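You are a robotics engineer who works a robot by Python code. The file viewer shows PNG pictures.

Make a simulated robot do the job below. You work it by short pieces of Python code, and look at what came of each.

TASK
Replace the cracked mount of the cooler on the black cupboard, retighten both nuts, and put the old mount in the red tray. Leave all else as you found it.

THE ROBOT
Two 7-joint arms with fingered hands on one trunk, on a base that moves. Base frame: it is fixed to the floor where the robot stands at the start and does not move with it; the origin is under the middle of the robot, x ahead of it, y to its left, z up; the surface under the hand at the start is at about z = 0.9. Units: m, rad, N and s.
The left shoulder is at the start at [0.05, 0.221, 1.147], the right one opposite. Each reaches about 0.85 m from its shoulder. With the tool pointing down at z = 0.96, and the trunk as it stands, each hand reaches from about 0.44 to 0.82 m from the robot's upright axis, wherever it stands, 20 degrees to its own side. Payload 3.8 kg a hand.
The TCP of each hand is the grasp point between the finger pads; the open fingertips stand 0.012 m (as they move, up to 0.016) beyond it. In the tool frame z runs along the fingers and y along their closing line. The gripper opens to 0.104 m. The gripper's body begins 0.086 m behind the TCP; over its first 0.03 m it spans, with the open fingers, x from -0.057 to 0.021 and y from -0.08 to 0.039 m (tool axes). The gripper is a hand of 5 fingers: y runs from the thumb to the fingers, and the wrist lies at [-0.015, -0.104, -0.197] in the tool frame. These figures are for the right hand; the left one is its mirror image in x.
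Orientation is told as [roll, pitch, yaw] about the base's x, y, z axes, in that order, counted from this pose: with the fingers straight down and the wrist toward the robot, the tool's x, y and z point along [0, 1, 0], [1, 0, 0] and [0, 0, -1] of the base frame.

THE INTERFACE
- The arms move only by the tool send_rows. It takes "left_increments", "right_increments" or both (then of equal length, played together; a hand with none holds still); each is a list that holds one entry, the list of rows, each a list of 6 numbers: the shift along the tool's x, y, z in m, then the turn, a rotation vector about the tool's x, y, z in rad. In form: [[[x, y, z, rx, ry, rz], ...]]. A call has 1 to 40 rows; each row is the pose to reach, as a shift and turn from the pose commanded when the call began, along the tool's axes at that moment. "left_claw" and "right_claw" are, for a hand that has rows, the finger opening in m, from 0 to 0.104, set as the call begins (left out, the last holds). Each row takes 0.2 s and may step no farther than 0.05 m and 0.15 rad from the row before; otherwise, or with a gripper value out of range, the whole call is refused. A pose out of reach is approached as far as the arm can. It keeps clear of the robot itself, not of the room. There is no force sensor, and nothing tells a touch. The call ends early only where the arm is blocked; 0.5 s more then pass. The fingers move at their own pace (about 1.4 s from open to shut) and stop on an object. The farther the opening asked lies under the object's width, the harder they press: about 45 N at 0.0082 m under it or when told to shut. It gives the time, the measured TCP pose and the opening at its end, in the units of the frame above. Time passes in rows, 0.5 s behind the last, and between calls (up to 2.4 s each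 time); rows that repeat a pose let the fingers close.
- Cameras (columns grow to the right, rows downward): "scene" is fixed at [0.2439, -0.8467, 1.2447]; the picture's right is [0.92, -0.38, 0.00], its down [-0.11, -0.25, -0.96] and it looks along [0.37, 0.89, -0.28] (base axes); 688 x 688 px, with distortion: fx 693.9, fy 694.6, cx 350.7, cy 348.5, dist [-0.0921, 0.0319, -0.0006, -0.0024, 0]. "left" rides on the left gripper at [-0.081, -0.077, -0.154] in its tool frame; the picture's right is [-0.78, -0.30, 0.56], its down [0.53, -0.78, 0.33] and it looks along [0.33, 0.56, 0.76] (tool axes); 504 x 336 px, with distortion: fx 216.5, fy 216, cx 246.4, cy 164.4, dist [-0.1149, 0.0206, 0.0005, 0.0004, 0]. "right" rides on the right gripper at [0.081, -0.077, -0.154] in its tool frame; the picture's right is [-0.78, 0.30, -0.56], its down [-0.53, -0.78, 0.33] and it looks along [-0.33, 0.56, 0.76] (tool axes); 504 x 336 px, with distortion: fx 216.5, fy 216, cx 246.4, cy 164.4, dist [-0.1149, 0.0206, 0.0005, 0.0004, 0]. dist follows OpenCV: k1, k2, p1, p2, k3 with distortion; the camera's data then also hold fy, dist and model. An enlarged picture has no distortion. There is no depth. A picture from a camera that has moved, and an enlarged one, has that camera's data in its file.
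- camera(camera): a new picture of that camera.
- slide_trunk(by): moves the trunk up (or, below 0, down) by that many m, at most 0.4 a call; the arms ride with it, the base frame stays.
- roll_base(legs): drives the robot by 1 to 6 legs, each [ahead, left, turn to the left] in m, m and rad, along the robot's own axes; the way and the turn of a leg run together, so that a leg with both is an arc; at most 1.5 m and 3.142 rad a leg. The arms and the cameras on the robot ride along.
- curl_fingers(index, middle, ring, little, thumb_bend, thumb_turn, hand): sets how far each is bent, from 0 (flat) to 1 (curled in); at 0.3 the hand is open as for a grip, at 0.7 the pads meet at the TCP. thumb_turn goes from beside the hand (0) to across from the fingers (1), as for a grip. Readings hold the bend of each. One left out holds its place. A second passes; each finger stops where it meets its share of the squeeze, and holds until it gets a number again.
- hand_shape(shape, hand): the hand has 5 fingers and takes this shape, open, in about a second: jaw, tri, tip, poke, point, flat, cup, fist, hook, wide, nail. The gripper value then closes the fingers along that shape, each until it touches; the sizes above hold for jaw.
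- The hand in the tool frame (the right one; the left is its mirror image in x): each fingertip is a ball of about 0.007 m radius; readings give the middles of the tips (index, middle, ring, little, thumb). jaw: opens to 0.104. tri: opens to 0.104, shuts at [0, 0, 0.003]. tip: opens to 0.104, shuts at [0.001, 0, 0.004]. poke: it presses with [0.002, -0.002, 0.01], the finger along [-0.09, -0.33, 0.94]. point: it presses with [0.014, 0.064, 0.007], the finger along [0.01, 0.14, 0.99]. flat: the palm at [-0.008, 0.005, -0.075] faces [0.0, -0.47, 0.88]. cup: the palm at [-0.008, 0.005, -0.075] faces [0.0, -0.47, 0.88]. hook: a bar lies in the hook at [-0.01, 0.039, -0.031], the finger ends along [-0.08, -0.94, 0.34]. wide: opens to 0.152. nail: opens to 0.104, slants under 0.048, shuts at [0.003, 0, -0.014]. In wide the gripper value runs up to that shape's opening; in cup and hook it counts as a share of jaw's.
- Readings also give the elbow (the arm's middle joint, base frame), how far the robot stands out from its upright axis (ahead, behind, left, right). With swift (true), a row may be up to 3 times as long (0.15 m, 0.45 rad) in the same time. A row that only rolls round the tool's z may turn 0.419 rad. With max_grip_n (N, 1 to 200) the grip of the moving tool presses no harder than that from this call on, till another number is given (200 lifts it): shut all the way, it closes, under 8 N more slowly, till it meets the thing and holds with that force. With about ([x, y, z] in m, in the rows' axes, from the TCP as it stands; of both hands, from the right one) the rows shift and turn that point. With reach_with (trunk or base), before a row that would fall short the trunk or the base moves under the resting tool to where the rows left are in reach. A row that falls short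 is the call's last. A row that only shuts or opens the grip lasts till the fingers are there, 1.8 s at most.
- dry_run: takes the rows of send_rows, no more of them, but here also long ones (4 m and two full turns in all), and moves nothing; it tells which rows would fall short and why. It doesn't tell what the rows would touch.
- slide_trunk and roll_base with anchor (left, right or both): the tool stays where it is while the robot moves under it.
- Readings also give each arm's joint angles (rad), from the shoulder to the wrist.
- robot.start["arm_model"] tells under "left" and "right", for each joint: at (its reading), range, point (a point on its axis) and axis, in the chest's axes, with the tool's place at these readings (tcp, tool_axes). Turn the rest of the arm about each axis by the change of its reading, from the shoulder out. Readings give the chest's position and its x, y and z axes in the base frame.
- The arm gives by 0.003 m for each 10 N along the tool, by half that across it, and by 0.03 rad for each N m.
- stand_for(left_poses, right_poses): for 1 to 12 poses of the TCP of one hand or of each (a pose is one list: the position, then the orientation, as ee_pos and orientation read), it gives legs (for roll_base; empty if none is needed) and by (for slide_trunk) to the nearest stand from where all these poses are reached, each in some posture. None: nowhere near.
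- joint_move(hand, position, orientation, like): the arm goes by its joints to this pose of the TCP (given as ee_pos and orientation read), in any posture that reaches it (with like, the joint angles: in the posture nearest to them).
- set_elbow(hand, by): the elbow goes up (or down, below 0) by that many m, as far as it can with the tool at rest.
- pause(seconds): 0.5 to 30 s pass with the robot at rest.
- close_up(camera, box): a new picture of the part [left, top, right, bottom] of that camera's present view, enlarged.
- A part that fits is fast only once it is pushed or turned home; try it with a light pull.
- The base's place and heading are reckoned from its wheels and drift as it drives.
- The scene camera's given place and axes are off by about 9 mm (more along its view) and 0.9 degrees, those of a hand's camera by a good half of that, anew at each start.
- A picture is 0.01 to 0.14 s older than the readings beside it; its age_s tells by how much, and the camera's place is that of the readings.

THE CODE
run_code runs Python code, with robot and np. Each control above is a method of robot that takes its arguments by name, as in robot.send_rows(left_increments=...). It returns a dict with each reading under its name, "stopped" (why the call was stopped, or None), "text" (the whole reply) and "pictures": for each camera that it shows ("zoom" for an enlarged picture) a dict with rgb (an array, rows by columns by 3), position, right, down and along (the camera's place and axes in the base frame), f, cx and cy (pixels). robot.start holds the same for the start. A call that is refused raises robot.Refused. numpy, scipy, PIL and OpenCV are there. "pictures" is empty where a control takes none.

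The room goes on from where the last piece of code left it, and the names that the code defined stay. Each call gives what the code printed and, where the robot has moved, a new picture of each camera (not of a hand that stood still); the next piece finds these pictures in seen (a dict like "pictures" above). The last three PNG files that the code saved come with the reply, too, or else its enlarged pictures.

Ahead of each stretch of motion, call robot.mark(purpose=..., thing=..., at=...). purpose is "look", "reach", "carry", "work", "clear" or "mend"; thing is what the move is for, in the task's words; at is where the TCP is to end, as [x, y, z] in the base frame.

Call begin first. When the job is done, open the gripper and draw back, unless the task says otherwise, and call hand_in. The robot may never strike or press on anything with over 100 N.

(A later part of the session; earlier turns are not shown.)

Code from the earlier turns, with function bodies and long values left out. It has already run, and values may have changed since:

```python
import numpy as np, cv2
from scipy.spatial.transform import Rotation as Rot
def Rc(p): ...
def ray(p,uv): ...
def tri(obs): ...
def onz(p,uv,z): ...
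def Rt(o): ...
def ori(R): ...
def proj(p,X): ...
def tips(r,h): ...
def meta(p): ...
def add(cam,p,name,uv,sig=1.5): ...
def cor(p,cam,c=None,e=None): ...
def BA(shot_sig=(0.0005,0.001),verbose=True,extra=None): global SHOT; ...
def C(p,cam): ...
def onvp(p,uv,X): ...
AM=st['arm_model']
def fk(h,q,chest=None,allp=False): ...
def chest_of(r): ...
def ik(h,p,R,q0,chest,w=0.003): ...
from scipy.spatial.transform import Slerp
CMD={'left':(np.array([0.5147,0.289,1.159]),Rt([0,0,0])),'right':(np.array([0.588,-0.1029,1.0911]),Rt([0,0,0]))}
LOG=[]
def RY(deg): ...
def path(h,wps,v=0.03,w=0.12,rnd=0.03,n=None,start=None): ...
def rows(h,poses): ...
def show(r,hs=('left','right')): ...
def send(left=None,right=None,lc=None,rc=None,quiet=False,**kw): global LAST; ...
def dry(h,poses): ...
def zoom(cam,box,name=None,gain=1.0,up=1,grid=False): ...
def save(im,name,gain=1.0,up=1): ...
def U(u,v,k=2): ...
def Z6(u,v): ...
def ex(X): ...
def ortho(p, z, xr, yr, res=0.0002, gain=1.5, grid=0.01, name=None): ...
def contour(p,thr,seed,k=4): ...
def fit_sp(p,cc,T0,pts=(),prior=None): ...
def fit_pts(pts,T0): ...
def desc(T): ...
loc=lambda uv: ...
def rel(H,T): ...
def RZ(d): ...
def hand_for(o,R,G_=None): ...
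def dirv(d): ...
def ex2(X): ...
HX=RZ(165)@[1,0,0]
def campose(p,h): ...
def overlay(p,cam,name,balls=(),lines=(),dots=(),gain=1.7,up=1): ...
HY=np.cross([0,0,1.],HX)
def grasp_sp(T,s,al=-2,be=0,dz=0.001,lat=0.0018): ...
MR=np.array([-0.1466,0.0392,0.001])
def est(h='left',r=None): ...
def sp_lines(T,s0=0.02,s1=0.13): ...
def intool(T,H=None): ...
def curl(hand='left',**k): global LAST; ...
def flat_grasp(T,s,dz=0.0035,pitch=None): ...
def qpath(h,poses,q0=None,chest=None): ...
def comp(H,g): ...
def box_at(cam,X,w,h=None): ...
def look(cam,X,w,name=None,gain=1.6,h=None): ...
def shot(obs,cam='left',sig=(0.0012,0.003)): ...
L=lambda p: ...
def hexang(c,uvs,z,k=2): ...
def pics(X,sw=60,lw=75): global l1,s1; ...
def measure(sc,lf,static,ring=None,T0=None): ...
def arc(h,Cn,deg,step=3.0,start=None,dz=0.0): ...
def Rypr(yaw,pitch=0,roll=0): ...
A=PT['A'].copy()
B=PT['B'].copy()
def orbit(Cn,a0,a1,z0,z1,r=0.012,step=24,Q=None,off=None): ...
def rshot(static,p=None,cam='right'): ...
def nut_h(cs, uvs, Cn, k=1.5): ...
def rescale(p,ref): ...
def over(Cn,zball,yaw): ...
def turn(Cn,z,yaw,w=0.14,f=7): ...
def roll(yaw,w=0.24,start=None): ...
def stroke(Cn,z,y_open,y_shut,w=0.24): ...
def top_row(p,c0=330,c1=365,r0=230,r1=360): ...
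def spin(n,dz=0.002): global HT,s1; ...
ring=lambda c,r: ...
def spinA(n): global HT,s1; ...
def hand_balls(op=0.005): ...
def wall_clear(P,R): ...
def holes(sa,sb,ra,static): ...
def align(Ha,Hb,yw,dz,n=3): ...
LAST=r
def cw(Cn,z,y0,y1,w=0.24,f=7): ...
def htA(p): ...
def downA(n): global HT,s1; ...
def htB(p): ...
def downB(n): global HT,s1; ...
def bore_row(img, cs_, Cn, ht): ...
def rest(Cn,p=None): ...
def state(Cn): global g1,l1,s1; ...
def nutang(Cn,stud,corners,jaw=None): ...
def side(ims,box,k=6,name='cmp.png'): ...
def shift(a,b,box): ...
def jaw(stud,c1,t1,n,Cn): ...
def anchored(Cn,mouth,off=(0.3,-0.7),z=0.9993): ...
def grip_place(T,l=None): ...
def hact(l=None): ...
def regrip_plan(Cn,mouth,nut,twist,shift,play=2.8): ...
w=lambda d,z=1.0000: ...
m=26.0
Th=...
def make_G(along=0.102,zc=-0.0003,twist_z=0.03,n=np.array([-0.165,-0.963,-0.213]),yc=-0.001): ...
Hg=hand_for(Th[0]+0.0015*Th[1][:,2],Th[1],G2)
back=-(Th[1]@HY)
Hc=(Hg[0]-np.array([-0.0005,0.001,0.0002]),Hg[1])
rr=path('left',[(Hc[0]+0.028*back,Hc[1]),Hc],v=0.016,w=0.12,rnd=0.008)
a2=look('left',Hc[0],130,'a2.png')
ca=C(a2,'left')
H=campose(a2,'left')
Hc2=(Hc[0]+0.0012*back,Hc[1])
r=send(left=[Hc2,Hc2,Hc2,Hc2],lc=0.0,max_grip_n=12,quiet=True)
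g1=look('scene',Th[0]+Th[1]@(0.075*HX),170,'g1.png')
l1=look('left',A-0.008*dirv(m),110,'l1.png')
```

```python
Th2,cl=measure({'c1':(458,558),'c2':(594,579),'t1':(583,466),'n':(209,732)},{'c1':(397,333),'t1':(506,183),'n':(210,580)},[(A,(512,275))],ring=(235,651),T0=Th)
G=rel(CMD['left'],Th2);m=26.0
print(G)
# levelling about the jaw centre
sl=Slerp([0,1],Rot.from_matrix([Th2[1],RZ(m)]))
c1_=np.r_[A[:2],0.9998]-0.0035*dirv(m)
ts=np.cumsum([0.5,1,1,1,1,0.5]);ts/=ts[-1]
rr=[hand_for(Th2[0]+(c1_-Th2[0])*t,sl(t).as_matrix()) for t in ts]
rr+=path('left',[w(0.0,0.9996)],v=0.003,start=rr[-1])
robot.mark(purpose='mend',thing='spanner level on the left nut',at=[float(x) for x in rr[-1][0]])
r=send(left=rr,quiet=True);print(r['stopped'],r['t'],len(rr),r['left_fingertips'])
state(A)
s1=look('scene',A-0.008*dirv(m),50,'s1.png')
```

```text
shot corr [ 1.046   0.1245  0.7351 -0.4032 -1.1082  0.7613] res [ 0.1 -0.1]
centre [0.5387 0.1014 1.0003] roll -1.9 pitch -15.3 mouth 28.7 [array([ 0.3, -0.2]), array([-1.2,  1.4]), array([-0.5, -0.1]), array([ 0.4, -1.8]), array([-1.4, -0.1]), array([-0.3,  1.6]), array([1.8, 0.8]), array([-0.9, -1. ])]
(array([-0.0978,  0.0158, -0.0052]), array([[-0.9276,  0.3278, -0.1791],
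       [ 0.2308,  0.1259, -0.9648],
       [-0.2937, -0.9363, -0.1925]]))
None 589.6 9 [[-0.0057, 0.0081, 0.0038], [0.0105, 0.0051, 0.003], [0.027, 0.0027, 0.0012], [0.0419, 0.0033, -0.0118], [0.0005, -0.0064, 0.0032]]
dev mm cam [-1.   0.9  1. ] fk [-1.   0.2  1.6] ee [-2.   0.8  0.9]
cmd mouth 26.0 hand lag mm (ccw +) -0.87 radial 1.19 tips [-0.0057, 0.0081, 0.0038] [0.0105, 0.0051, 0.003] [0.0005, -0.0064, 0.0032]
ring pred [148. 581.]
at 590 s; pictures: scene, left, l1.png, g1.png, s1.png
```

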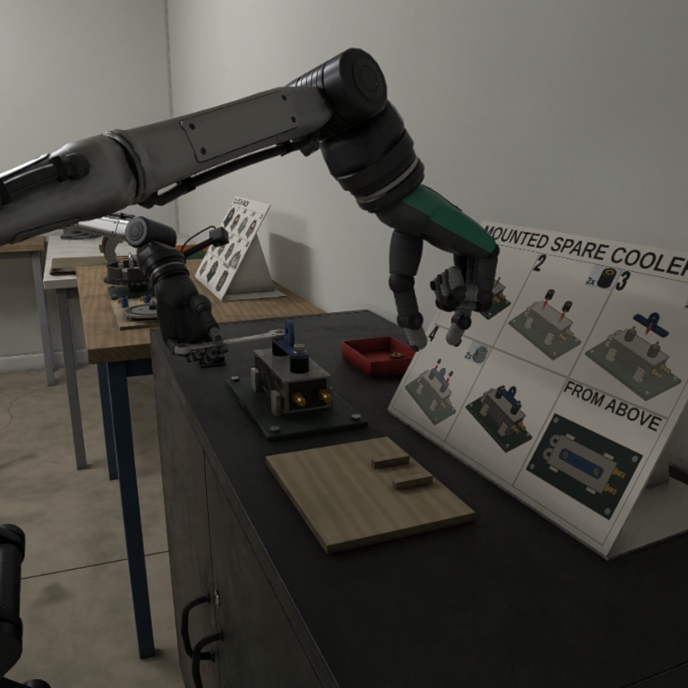

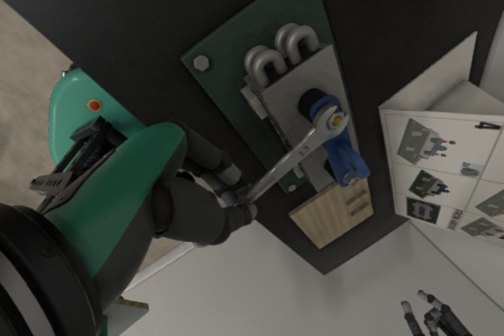

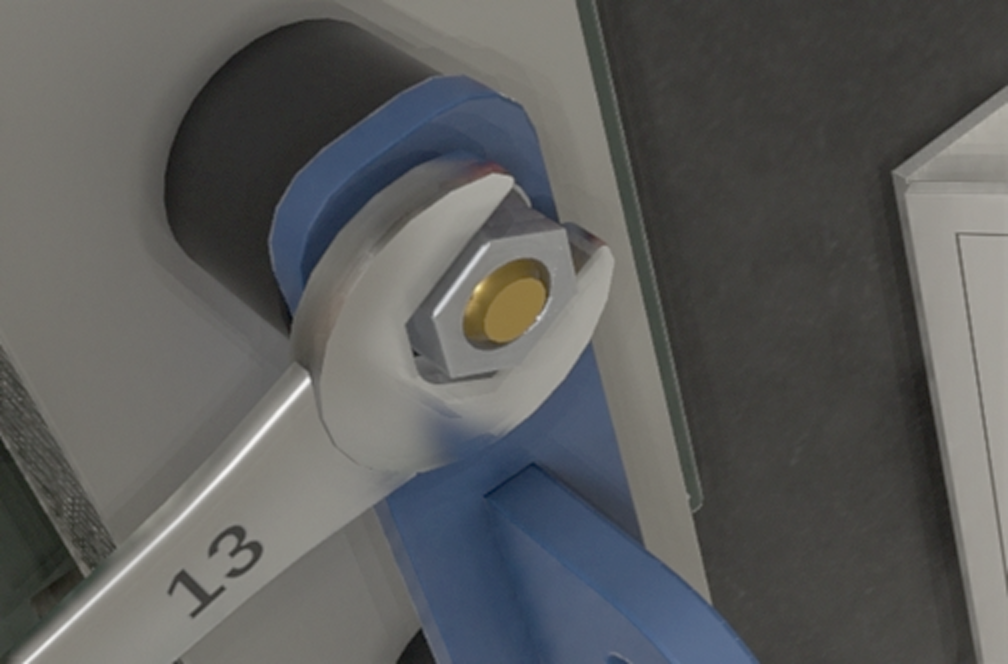

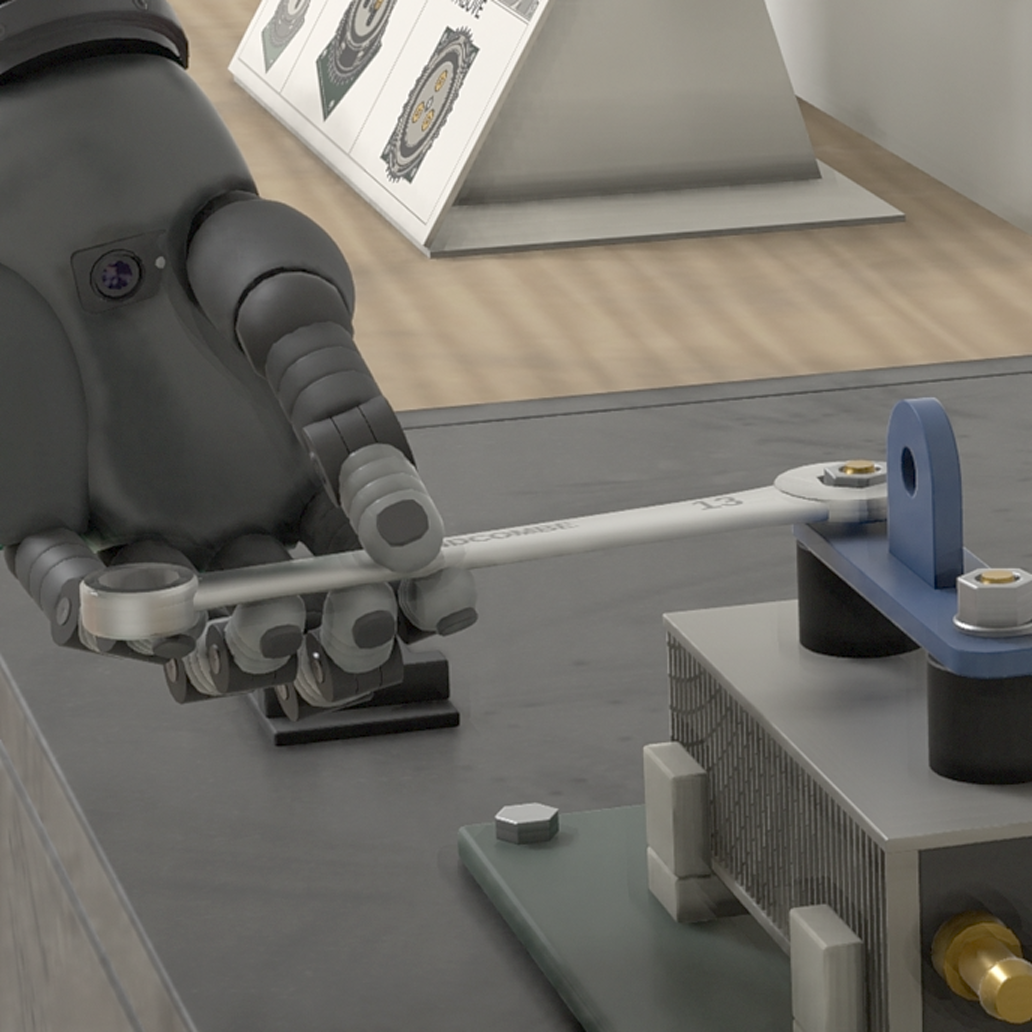

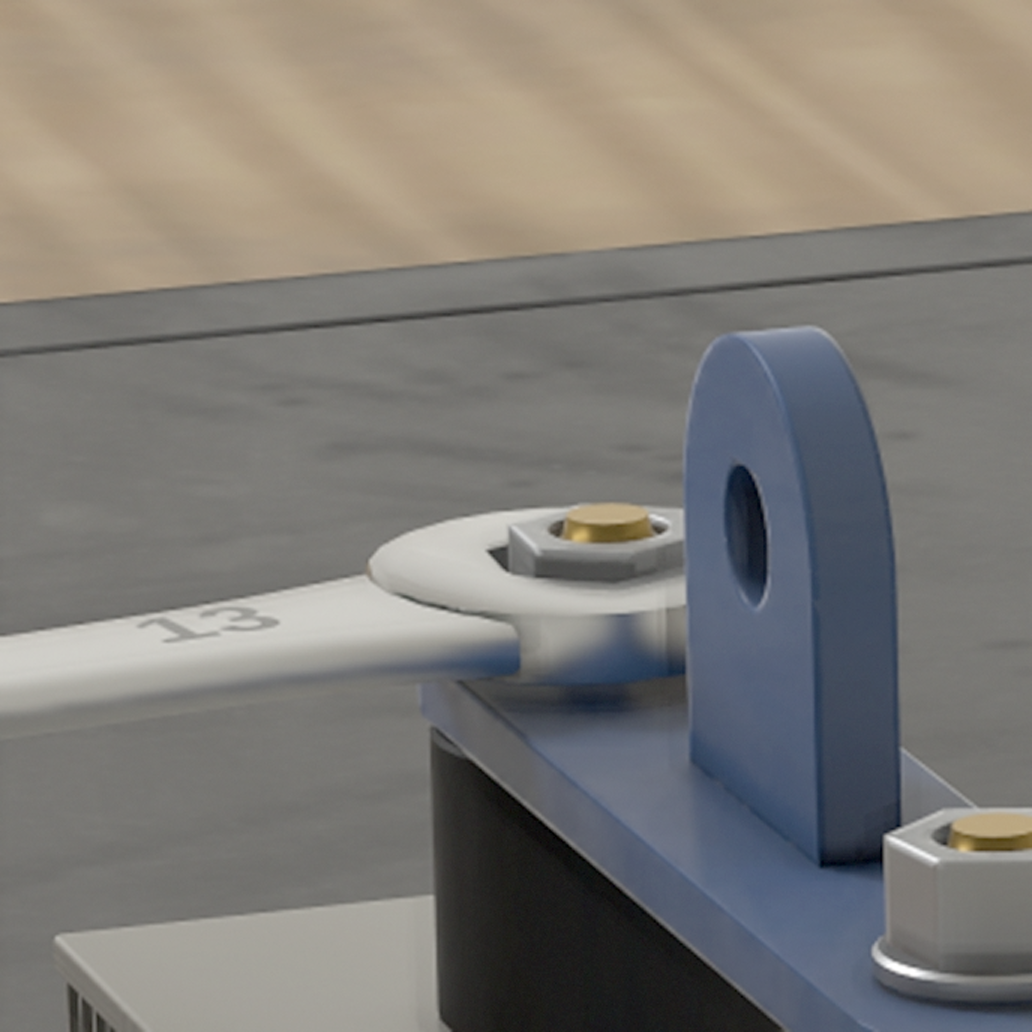

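```python
T,cl=measure({'c1':(487,549),'n':(206,625)},{'c1':(405,325),'t1':(514,179),'n':(215,572)},[(A,(515,310))],ring=(139,577),T0=anchored(A,26))
print('nut in spanner frame',T[1].T@(A-T[0])*1e3);grip_place(T)
print(hexang(cl,[(485,240),(565,228),(577,292),(521,368),(448,378),(433,315)],1.0007))
st0=(CMD['left'][0]+0.0008*dirv(m),CMD['left'][1])
rr=[st0]+arc('left',A,-17,4.5,start=st0)
robot.mark(purpose='work',thing='left nut (tighten with the spanner)',at=[float(x) for x in rr[-1][0]])
r=send(left=rr,quiet=True);print(r['stopped'],r['t'],len(rr))
state(A)
```

```text
shot corr [-0.0595  0.0798 -0.1129  0.1432  0.0806 -0.0185] res [-0. -0.]
centre [0.541  0.1025 0.9989] roll -0.5 pitch 0.6 mouth 25.1 [array([0.4, 0.2]), array([-1.5,  1.2]), array([ 1.1, -1.1]), array([-1.4,  0. ]), array([0.9, 0.1]), array([-2.6,  0. ])]
nut in spanner frame [ 1.6493 -0.1091  2.6787]
thumb,index,middle,ring (along, across [+ = front edge], height): [100.7   3.5   3.2] [91.8  1.7 -9.7] [108.3   0.5  -9.7] [124.9  -1.8 -10.1]
[0.5423 0.1036 1.0007] [0.0078 0.0077 0.0075 0.0079 0.0076 0.0074]
27.011221266225004
None 591.0 5
dev mm cam [-1.  -4.6  0. ] fk [-2.8 -3.5  1.8] ee [-1.6 -3.3  0.6]
cmd mouth 9.0 hand lag mm (ccw +) 3.98 radial 1.4 tips [-0.0057, 0.0081, 0.0038] [0.0105, 0.0051, 0.003] [-0.0009, -0.0064, 0.0028]
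ring pred [129. 554.]
at 591 s; pictures: scene, left, l1.png, g1.png
```

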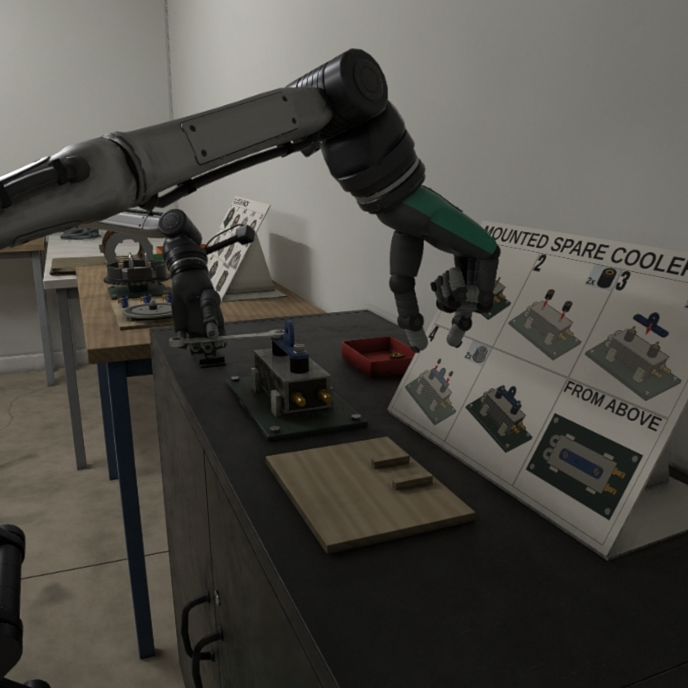

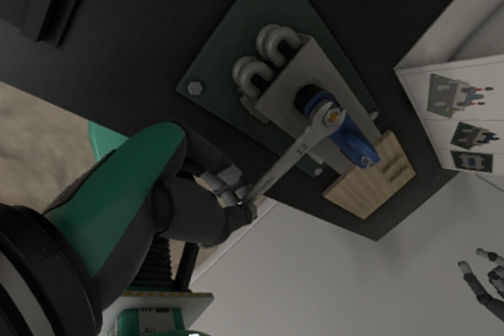

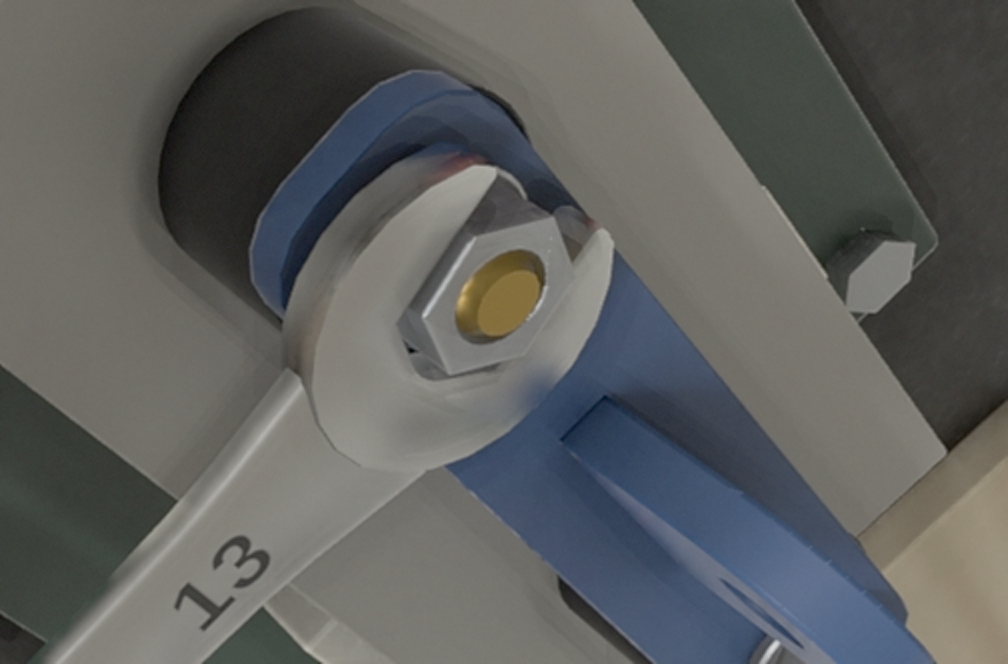

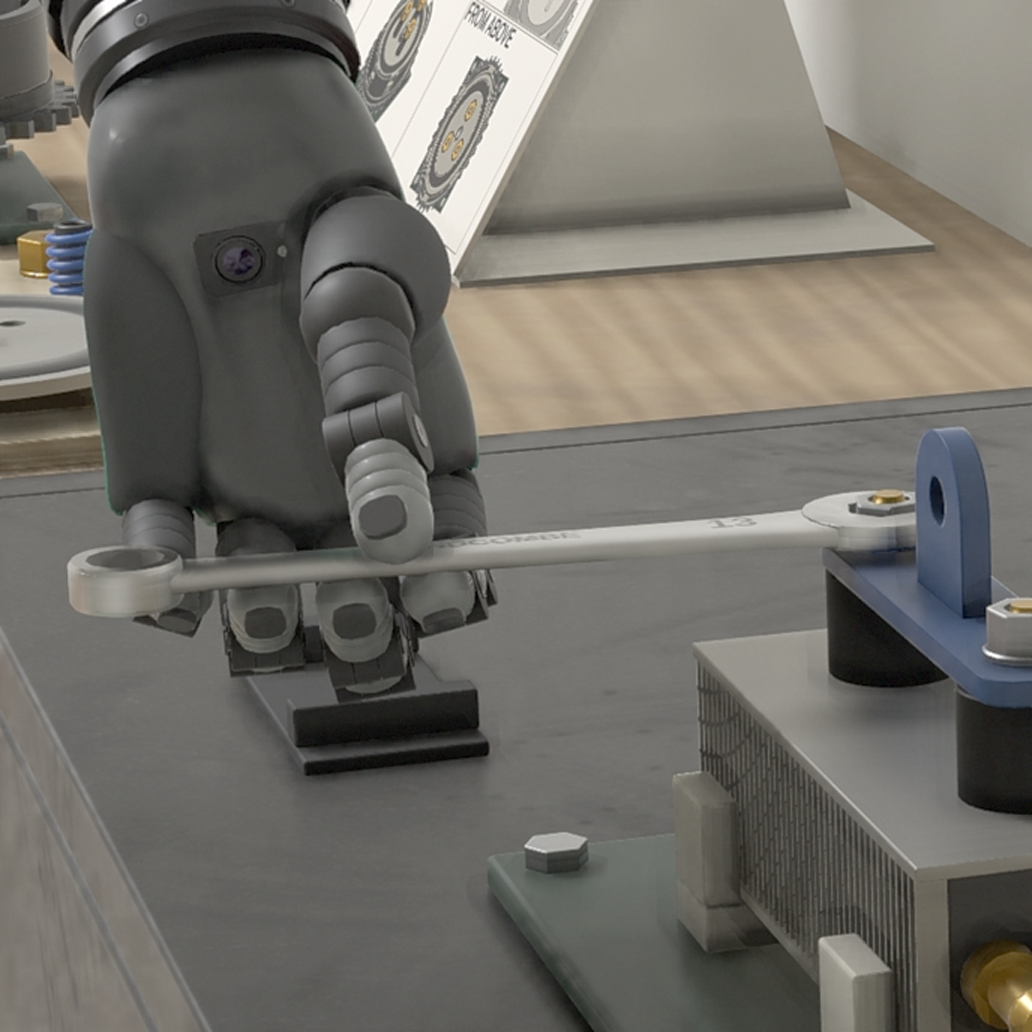

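```python
a=nutang(A,(508,302),[(473,236),(553,216),(571,279),(524,355),(447,376),(423,313)])
jaw((508,302),(397,323),(496,173),(222,582),A)
cg=C(g1,'scene')
for mm in (10,11,12,13,14):
    T=anchored(A,mm,off=(1.2,-0.4),z=0.9989);print(mm,np.round((proj(cg,T[0]+T[1]@MR)[0]+.5)*1.5-.5));grip_place(T)
print(np.degrees(Rot.from_matrix(Rt(LAST['left_orientation'])@CMD['left'][1].T).as_rotvec()))
```

```text
shot corr [-0.3176 -0.5676  0.5882 -0.8663  0.1721 -0.3018] res [0.  0.1]
[0.5424 0.1035 1.0007] [0.0075 0.0075 0.0071 0.0077 0.0076 0.0074]
nut angle 15.1
shot corr [-0.3176 -0.5676  0.5882 -0.8663  0.1721 -0.3018] res [0.  0.1]
spanner mouth 13.1 nut in its frame [ 1.4 -0.4]
10 [120. 562.]
thumb,index,middle,ring (along, across [+ = front edge], height): [99.5  4.4  4.4] [92.1  3.3 -8.9] [108.5   1.5  -8.7] [125.   -1.4  -9. ]
11 [121. 565.]
thumb,index,middle,ring (along, across [+ = front edge], height): [99.6  2.6  4.4] [92.2  1.7 -8.9] [108.6  -0.4  -8.7] [125.   -3.6  -9. ]
12 [123. 569.]
thumb,index,middle,ring (along, across [+ = front edge], height): [99.7  0.9  4.4] [92.2  0.  -8.9] [108.6  -2.3  -8.7] [125.   -5.8  -9. ]
13 [124. 572.]
thumb,index,middle,ring (along, across [+ = front edge], height): [99.7 -0.9  4.4] [92.3 -1.6 -8.9] [108.5  -4.2  -8.7] [124.9  -8.   -9. ]
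14 [126. 575.]
thumb,index,middle,ring (along, across [+ = front edge], height): [99.7 -2.6  4.4] [92.2 -3.2 -8.9] [108.5  -6.2  -8.7] [124.8 -10.2  -9. ]
[-0.1426  0.1233 -0.0627]
at 591 s; pictures: none, as the robot has not moved
```

```python
st0=(CMD['left'][0]-0.0006*dirv(9),CMD['left'][1])
rr=arc('left',A,6.8,2.4,start=st0)
r=send(left=rr,quiet=True)
robot.mark(purpose='reach',thing='spanner (deeper hold after it crept in the fingers)',at=[float(x) for x in arc('left',A,3.8,9)[-1][0]])
rr=[CMD['left']]+arc('left',A,3.8,2)
r=send(left=rr,lc=0.006,quiet=True);print(r['stopped'],r['t'])
state(A)
```

```text
None 593.8
dev mm cam [-0.1  0.4  0.1] fk [-0.7  0.8  0.9] ee [-0.3  0.2 -0.5]
cmd mouth 19.6 hand lag mm (ccw +) -0.5 radial 0.35 tips [-0.0062, 0.0113, 0.0043] [0.0108, 0.0081, 0.0041] [-0.0014, -0.01, 0.0021]
ring pred [135. 575.]
at 594 s; pictures: scene, left, l1.png, g1.png
```

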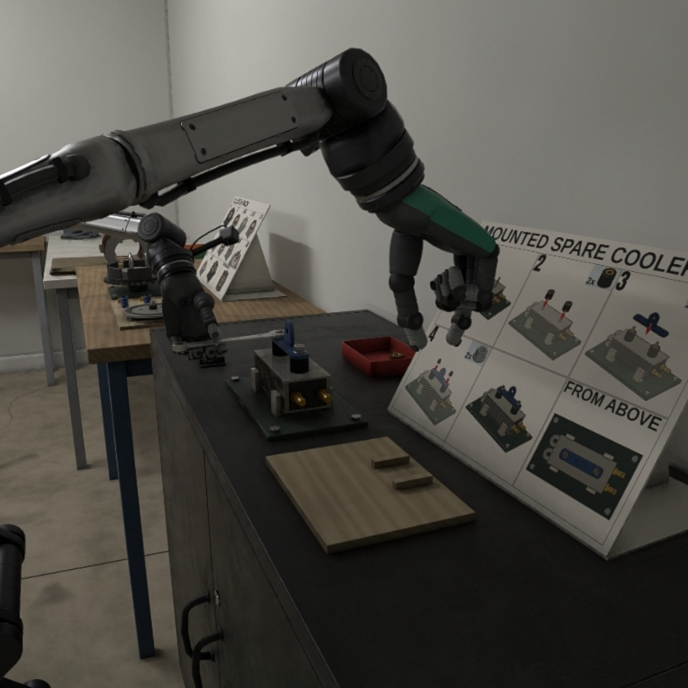

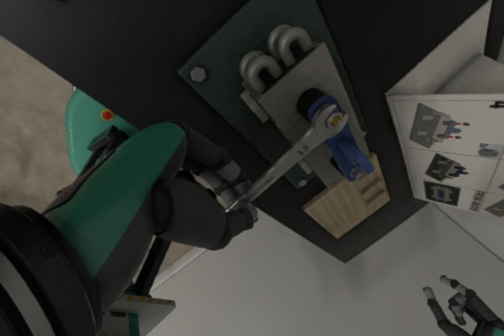

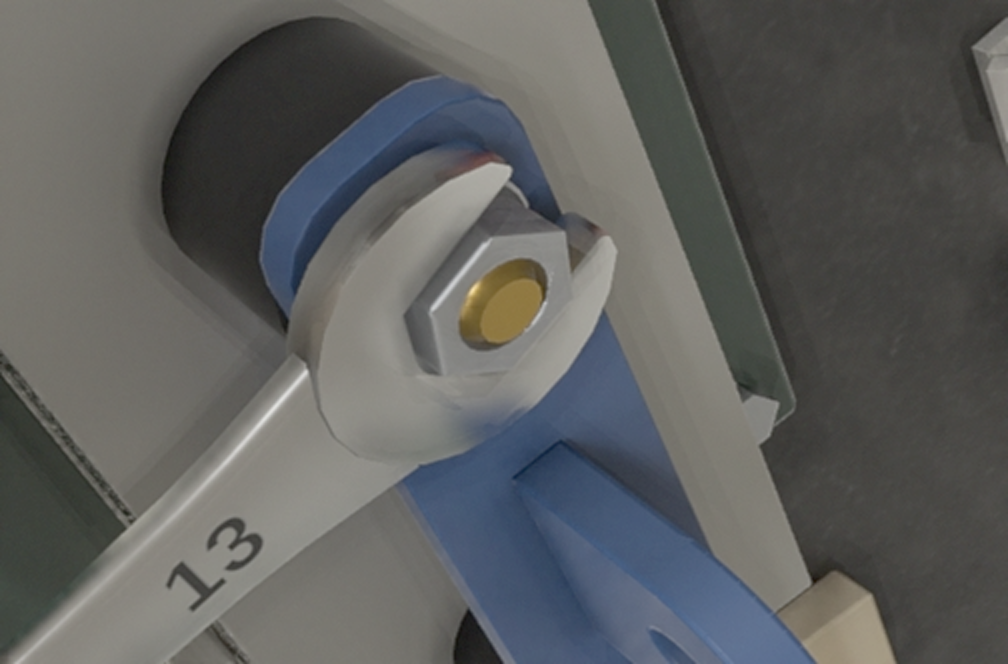

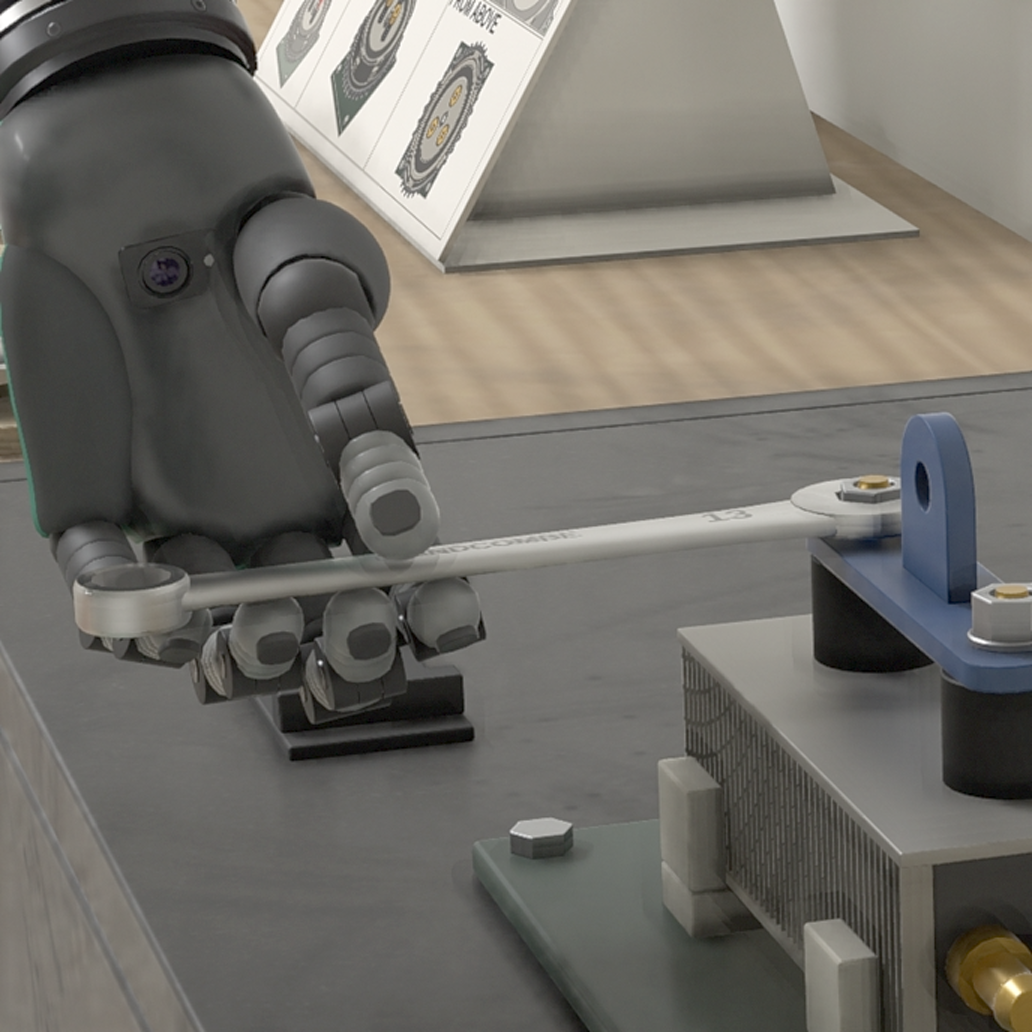

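```python
a=nutang(A,(511,310),[(488,236),(566,231),(570,298),(512,373),(441,375),(429,313)])
T,cl=measure({},{'c1':(403,314),'t1':(513,168),'n':(215,564)},[(A,(511,310))],ring=(133,578),T0=anchored(A,18)) if False else (None,None)
jaw((511,310),(403,314),(513,168),(215,564),A)
for mm in (16,17,18,19,20):
    T=anchored(A,mm,off=(1.0,-0.5),z=0.9989);print(mm);grip_place(T)
# depth of the handle in the hand camera: the lettering
a2=look('left',CMD['left'][0],130,'a2.png')
e=shot([(l1,A,U(511,310),1.)]);ca=cor(a2,'left',e=e)
for mm in (16,18,20):
    T=anchored(A,mm,off=(1.0,-0.5),z=0.9989)
    print(mm,[np.round((proj(ca,T[0]+T[1]@(s*HX+0.0018*HY+[0,0,-0.0008]))[0]+.5)*2-.5).tolist() for s in (0.065,0.075,0.085,0.095)])
```

```text
shot corr [ 0.073  -0.2707  0.3223 -0.4464 -0.1277 -0.0061] res [0. 0.]
[0.5423 0.1035 1.0007] [0.0078 0.0077 0.0073 0.0079 0.0074 0.0074]
nut angle 16.1
shot corr [ 0.073  -0.2707  0.3223 -0.4464 -0.1277 -0.0061] res [0. 0.]
spanner mouth 19.2 nut in its frame [ 0.6 -1.1]
16
thumb,index,middle,ring (along, across [+ = front edge], height): [98.6  8.6  7.1] [ 90.    6.8 -13. ] [107.3   6.9 -12.9] [123.7   3.7 -12.2]
17
thumb,index,middle,ring (along, across [+ = front edge], height): [98.7  6.8  7.1] [ 90.2   5.2 -13. ] [107.5   5.  -12.9] [123.7   1.5 -12.2]
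18
thumb,index,middle,ring (along, across [+ = front edge], height): [98.9  5.1  7.1] [ 90.3   3.6 -13. ] [107.6   3.1 -12.9] [123.8  -0.6 -12.2]
19
thumb,index,middle,ring (along, across [+ = front edge], height): [99.   3.3  7.1] [ 90.3   2.  -13. ] [107.6   1.2 -12.9] [123.8  -2.8 -12.2]
20
thumb,index,middle,ring (along, across [+ = front edge], height): [99.   1.6  7.1] [ 90.4   0.4 -13. ] [107.6  -0.7 -12.9] [123.7  -5.  -12.2]
shot corr [ 0.073  -0.2707  0.3223 -0.4464 -0.1277 -0.0061] res [0. 0.]
16 [[700.0, 133.0], [631.0, 192.0], [565.0, 249.0], [499.0, 305.0]]
18 [[712.0, 141.0], [646.0, 201.0], [581.0, 259.0], [519.0, 315.0]]
20 [[724.0, 149.0], [660.0, 209.0], [598.0, 268.0], [538.0, 324.0]]
at 594 s; pictures: a2.png
```

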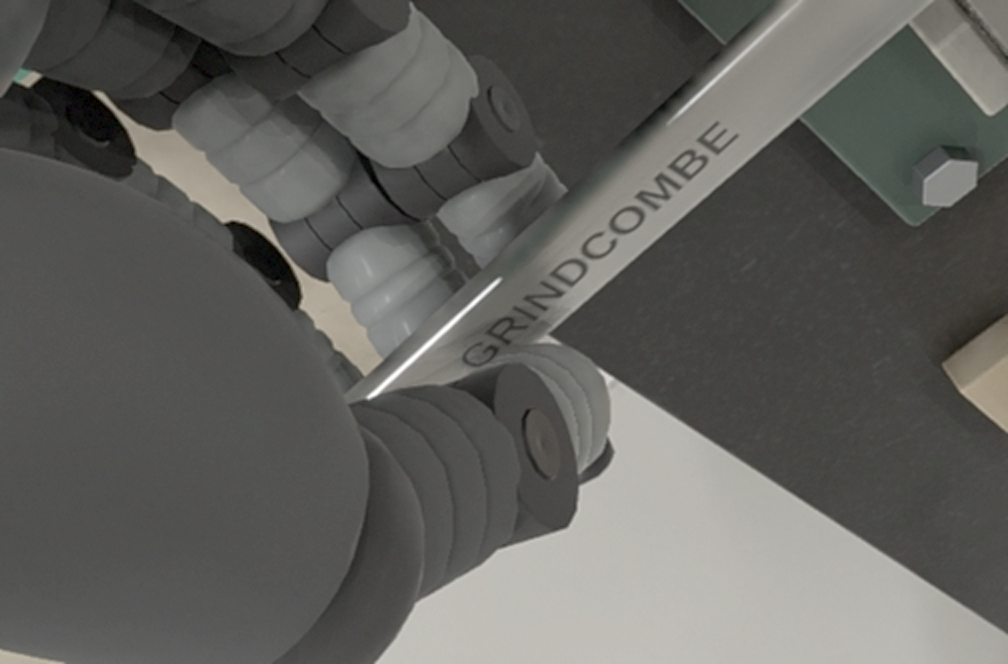

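```python
T=anchored(A,18.3,off=(0.8,-0.8),z=0.9991);G=rel(CMD['left'],T)
r1=[CMD['left']]*4+arc('left',A,-2.6,1.3)
p,Q=r1[-1]
mB=38.0
wB=lambda d,z=1.0003,mm=None: hand_for(np.r_[B[:2],z]-d*dirv(mB if mm is None else mm),RZ(mB if mm is None else mm))
r2=path('left',[(p-0.012*dirv(15.7)+[0,0,0.0003],Q)],v=0.005,start=r1[-1])[:-1]
r3=path('left',[hand_for([0.513,0.093,1.001],RZ(16)),hand_for([0.510,0.03,1.0015],RZ(31)),wB(0.021,1.001)],v=0.014,w=0.08,rnd=0.012,start=r2[-1])
rr=r1+r2+r3;print(len(r1),len(r2),len(r3))
for H_ in rr:
    Tp=comp(H_,G);print(np.round(Tp[0],4),round(np.degrees(np.arctan2(Tp[1][1,0],Tp[1][0,0])),1),end=' | ')
d=dry('left',rr)
```

```text
6 3 13
[0.5416 0.1036 0.9991] 18.3 | [0.5416 0.1036 0.9991] 18.3 | [0.5416 0.1036 0.9991] 18.3 | [0.5416 0.1036 0.9991] 18.3 | [0.5416 0.1037 0.9991] 17.0 | [0.5416 0.1037 0.9991] 15.7 | [0.5397 0.1032 0.9992] 15.7 | [0.5358 0.1021 0.9992] 15.7 | [0.532  0.101  0.9994] 15.7 | [0.5269 0.0988 0.9998] 15.8 | [0.5176 0.094  1.0006] 15.9 | [0.513  0.0864 1.0011] 17.6 | [0.5129 0.0769 1.0011] 19.9 | [0.5126 0.0673 1.0012] 22.1 | [0.5121 0.0578 1.0013] 24.4 | [0.5115 0.0482 1.0014] 26.7 | [0.5108 0.0386 1.0014] 29.0 | [0.5114 0.0292 1.0014] 31.2 | [0.5149 0.0202 1.0013] 33.3 | [0.5191 0.0113 1.0012] 35.4 | [0.5226 0.0039 1.0011] 37.1 | [0.5243 0.0002 1.001 ] 38.0 | every row is in reach
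left fingertips at the last pose, as now bent (base frame): [[0.443, -0.039, 0.988], [0.427, -0.046, 0.988], [0.41, -0.049, 0.989], [0.392, -0.042, 0.988], [0.435, -0.044, 1.008]]
at 594 s; pictures: scene
```

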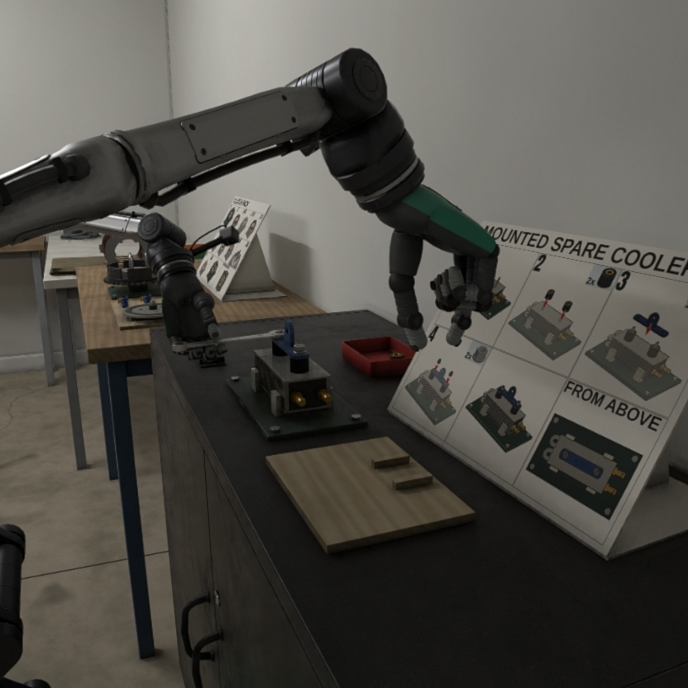

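```python
r3=path('left',[hand_for([0.513,0.093,1.001],RZ(16)),hand_for([0.510,0.03,1.003],RZ(31)),wB(0.021,1.002)],v=0.014,w=0.08,rnd=0.012,start=r2[-1])
rr=r1+r2+r3
robot.mark(purpose='reach',thing='right nut (with the spanner)',at=[float(x) for x in rr[-1][0]])
r=send(left=rr,lc=0.0,max_grip_n=12,quiet=True);print(r['stopped'],r['t'],r['left_fingertips'])
est('left')
Tp=comp(CMD['left'],G)
g1=look('scene',Tp[0]+Tp[1]@(0.075*HX),180,'g1.png')
pics(B-0.010*dirv(mB),60,100)
print('ring pred',np.round((proj(C(g1,'scene'),Tp[0]+Tp[1]@MR)[0]+.5)*1.5-.5))
```

```text
None 601.6 [[-0.0066, 0.0073, 0.0044], [0.011, 0.0042, 0.0045], [0.0268, 0.0001, -0.0004], [0.0434, 0.0032, -0.012], [0.0003, -0.005, 0.0016]]
dev mm cam [ 0.5  1.1 -0.2] fk [-1.6  1.8  0.4] ee [-0.8  1.  -2.1]
predicted scene [[343.0, 558.0], [486.0, 581.0], [437.0, 515.0], [589.0, 538.0], [151.0, 651.0]]
predicted left [[306.0, 490.0], [403.0, 547.0], [422.0, 334.0], [524.0, 402.0], [99.0, 754.0]]
ring pred [234. 592.]
at 602 s; pictures: scene, left, g1.png, s1.png, l1.png
```

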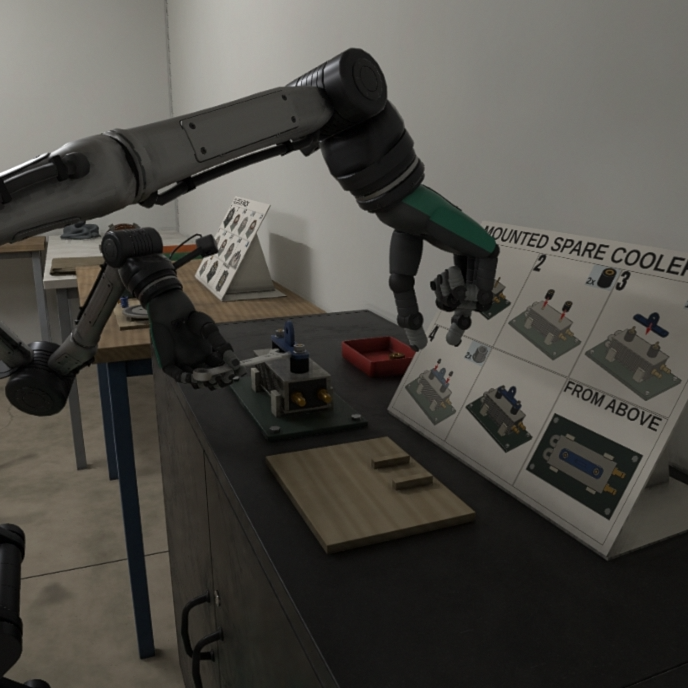

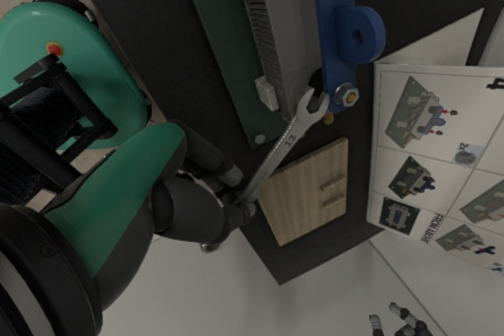

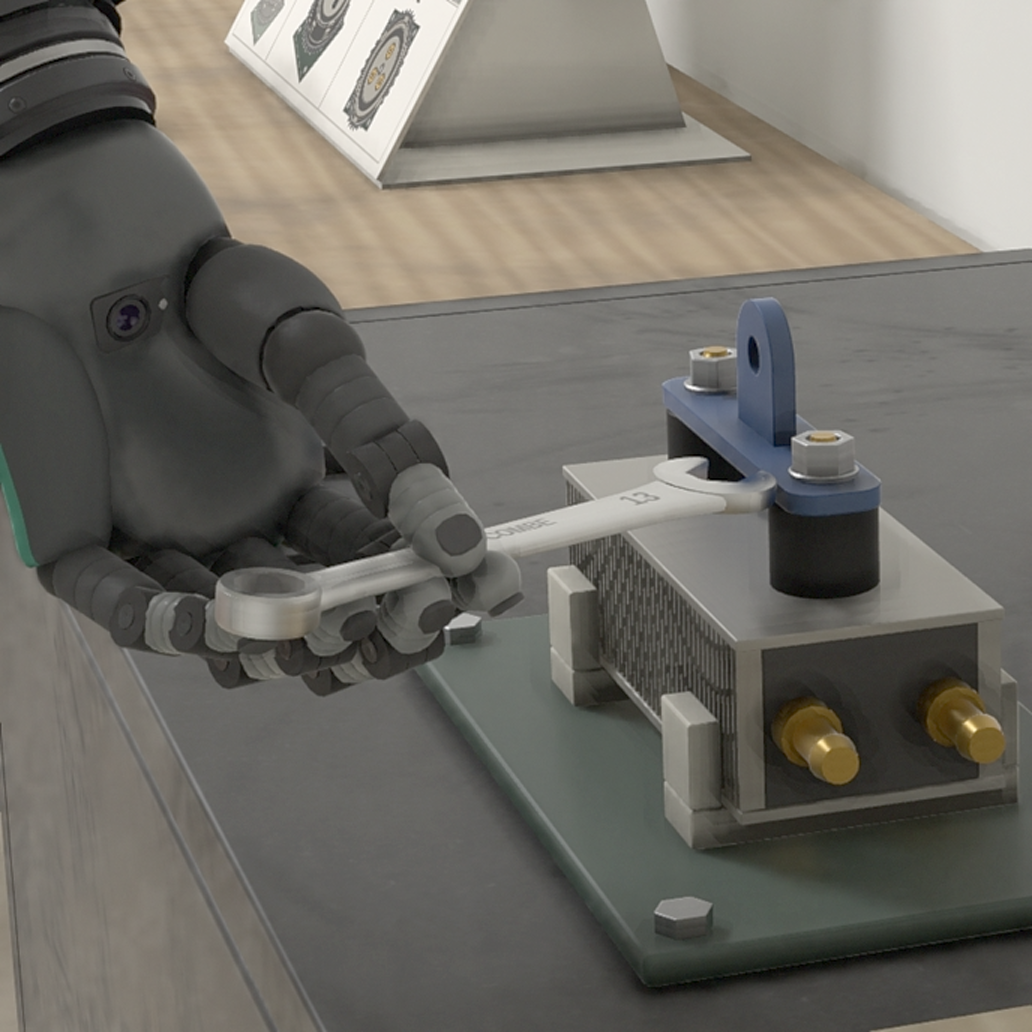

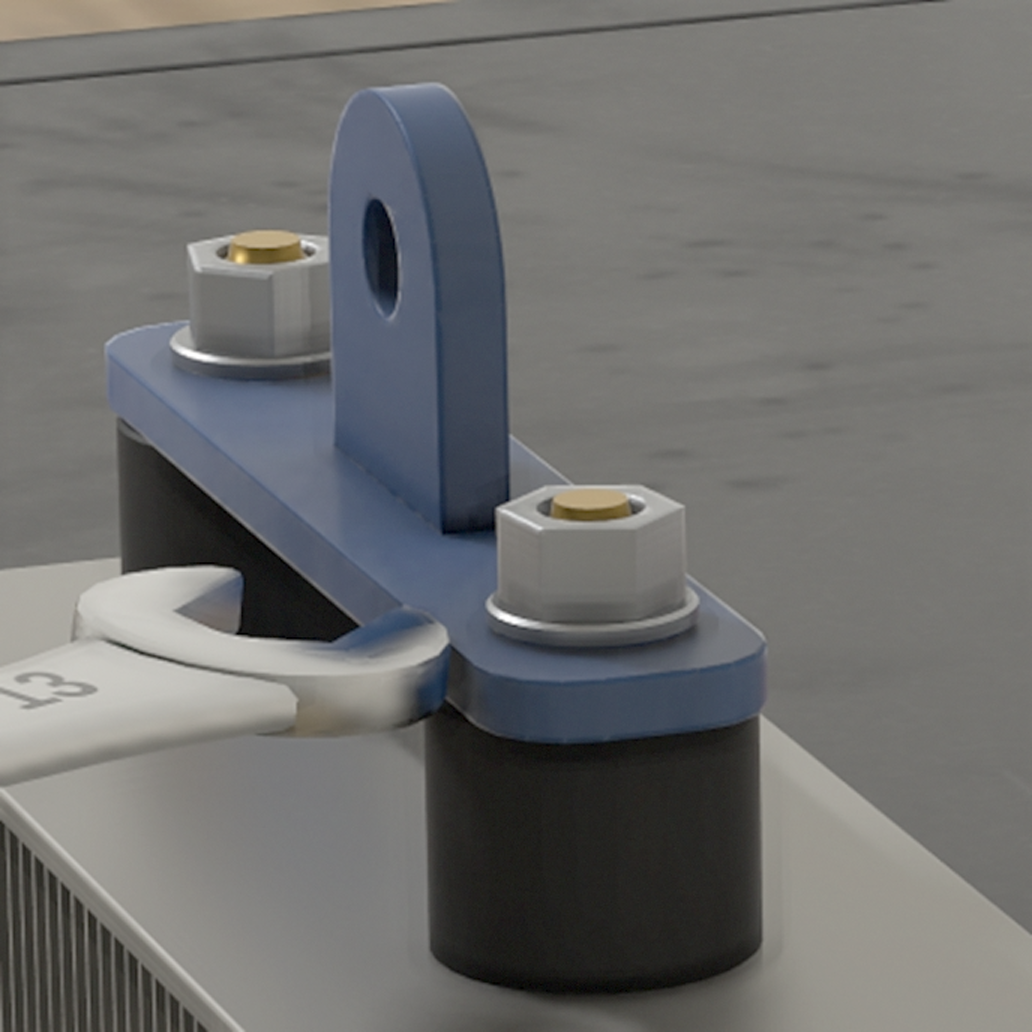

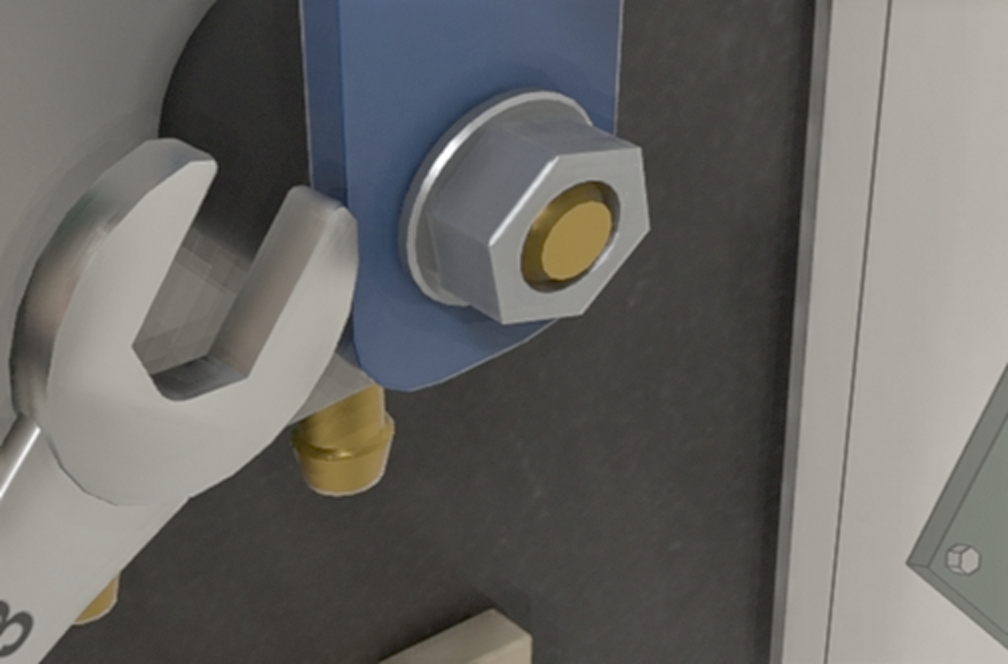

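```python
T,cl=measure({'c1':(174,610),'t1':(240,572),'t2':(428,617),'n':(45,689)},{'c1':(133,346),'c2':(247,377),'t1':(216,164),'t2':(344,209)},[(B,(578,241))],ring=(268,582))
print('nut in spanner frame',T[1].T@(B-T[0])*1e3);grip_place(T)
print(hexang(cl,[(556,156),(640,147),(650,228),(582,314),(502,323),(489,244)],1.0009))
Gn=rel(CMD['left'],T);print(Gn[0],Gn[1][:,2],Gn[1]@HX);print(G[0],G[1][:,2],G[1]@HX)
print(LAST['text']);print(AM['left']['range'])
print(np.degrees(Rot.from_matrix(Rt(LAST['left_orientation'])@CMD['left'][1].T).as_rotvec()))
for l,c in LOG:
    if 48<l['t']<65 or l['t']>589: print(l['t'],l['left_joint angles'],l['left_elbow'],l['chest position'])
```

```text
shot corr [-0.3795  0.0022 -0.3047  0.1797  0.4524 -0.2206] res [-0. -0.]
centre [0.5154 0.0163 0.9935] roll 7.3 pitch 3.5 mouth 48.9 [array([3.4, 0.7]), array([ 2.3, -0.2]), array([2.9, 0.7]), array([-0.7, -2. ]), array([2.7, 2.1]), array([2.2, 2.5]), array([-14.3,  -3. ]), array([-2.6,  3.4]), array([-0. , -3.3])]
nut in spanner frame [ 13.7728 -19.9235  11.4387]
thumb,index,middle,ring (along, across [+ = front edge], height): [100.8   1.4   0.5] [91.2  5.  -9.6] [108.6   1.5 -11.7] [123.6  -6.5 -11.8]
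[0.5405 0.0134 1.0009] [0.0076 0.0075 0.0076 0.0077 0.0075 0.0075]
-21.161484694687683
[-0.0923  0.0274 -0.0219] [-0.2899 -0.9512 -0.1055] [ 0.9337 -0.3053  0.1871]
[-0.0966  0.0162 -0.0056] [-0.1791 -0.9648 -0.1925] [ 0.9823 -0.1862  0.0191]
t: 601.6
left_ee_pos: [0.4345, -0.0401, 0.9971]
left_orientation: [-0.741, 1.306, 1.191]
left_grip_width: 0.0
left_shape: jaw
left_bend: [0.68, 0.71, 0.72, 0.71, 0.7, 1.0]
left_fingertips: [[-0.0066, 0.0073, 0.0044], [0.011, 0.0042, 0.0045], [0.0268, 0.0001, -0.0004], [0.0434, 0.0032, -0.012], [0.0003, -0.005, 0.0016]]
left_joint angles: [0.613, 0.335, -0.541, 2.297, 0.796, -1.653, 2.882]
left_elbow: [0.2002, 0.3006, 0.9077]
right_ee_pos: [0.5475, -0.3408, 1.1]
right_orientation: [0.003, 0.002, 0.0]
right_grip_width: 0.0201
right_shape: tip
right_bend: [0.61, 0.93, 0.95, 0.96, 0.62, 1.0]
right_fingertips: [[0.0001, 0.0184, 0.0038], [-0.0099, -0.0035, -0.0483], [-0.0252, -0.0069, -0.0555], [-0.0367, -0.0079, -0.0615], [0.0007, -0.018, 0.003]]
right_joint angles: [2.339, 1.239, -1.876, 1.758, -1.637, 1.255, -2.611]
right_elbow: [0.1541, -0.4879, 1.2108]
left joints allow a turn about the tool's z of: [2.094, -0.524]
trunk travel left (down, up): [-0.225, 0.231]
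robot x, y, heading: [-0.0016, 0.0003, 0.001]
stands out: [0.591, 0.316, 0.37, 0.556]
chest position: [0.0099, 0.0007, 1.1519]
chest axes: [[0.9899, 0.0, -0.1414], [0.0, 1.0, 0.0], [0.1414, 0.0, 0.9899]]
[[-1.15192, 2.96706], [-0.40143, 2.56563], [-2.56563, 2.56563], [0.03491, 2.51327], [-2.86234, 2.86234], [-2.00713, 2.00713], [-3.00197, 3.00197]]
[-0.0175  0.1441 -0.1458]
48.7 [0.932, 0.942, -0.642, 1.724, 1.965, -1.592, 1.765] [0.1978, 0.4469, 1.0322] [0.0114, -0.0005, 1.1526]
49.8 [0.852, 1.021, -0.611, 1.89, 1.929, -1.408, 1.948] [0.1773, 0.4611, 1.0375] [0.0113, -0.0005, 1.1526]
51.6 [0.773, 1.115, -0.641, 2.222, 1.585, -1.042, 2.581] [0.1573, 0.476, 1.0468] [0.0114, -0.0008, 1.1526]
53.4 [0.45, 0.447, -0.372, 2.368, 0.716, -1.532, 3.007] [0.1571, 0.337, 0.8999] [0.0102, -0.0009, 1.1535]
57.7 [0.761, 0.567, -0.405, 1.871, 1.635, -1.737, 2.028] [0.2198, 0.3691, 0.9549] [0.0112, 0.0005, 1.1517]
58.9 [0.81, 0.553, -0.429, 1.819, 1.611, -1.754, 1.976] [0.2285, 0.3646, 0.9616] [0.0109, 0.0005, 1.1518]
60.0 [0.829, 0.541, -0.44, 1.78, 1.604, -1.756, 1.957] [0.2361, 0.3596, 0.9638] [0.0116, 0.0003, 1.1524]
63.7 [0.581, 0.251, -0.588, 2.264, 0.569, -1.607, 3.012] [0.1956, 0.276, 0.8977] [0.0116, 0.0, 1.1526]
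589.6 [1.997, 1.274, -1.916, 2.203, 1.925, -0.771, 2.377] [0.1623, 0.4925, 1.1625] [0.0115, -0.0007, 1.1513]
591.0 [1.962, 1.227, -1.885, 1.981, 2.25, -1.0, 1.836] [0.1781, 0.4863, 1.1629] [0.0106, -0.0012, 1.1502]
592.0 [1.983, 1.264, -1.901, 2.079, 2.145, -0.899, 2.025] [0.1646, 0.4886, 1.1654] [0.012, 0.0005, 1.1507]
593.8 [1.991, 1.267, -1.911, 2.122, 2.082, -0.85, 2.136] [0.1634, 0.4911, 1.1662] [0.012, 0.0006, 1.1507]
601.6 [0.613, 0.335, -0.541, 2.297, 0.796, -1.653, 2.882] [0.2002, 0.3006, 0.9077] [0.0099, 0.0007, 1.1519]
at 602 s; pictures: none, as the robot has not moved
```

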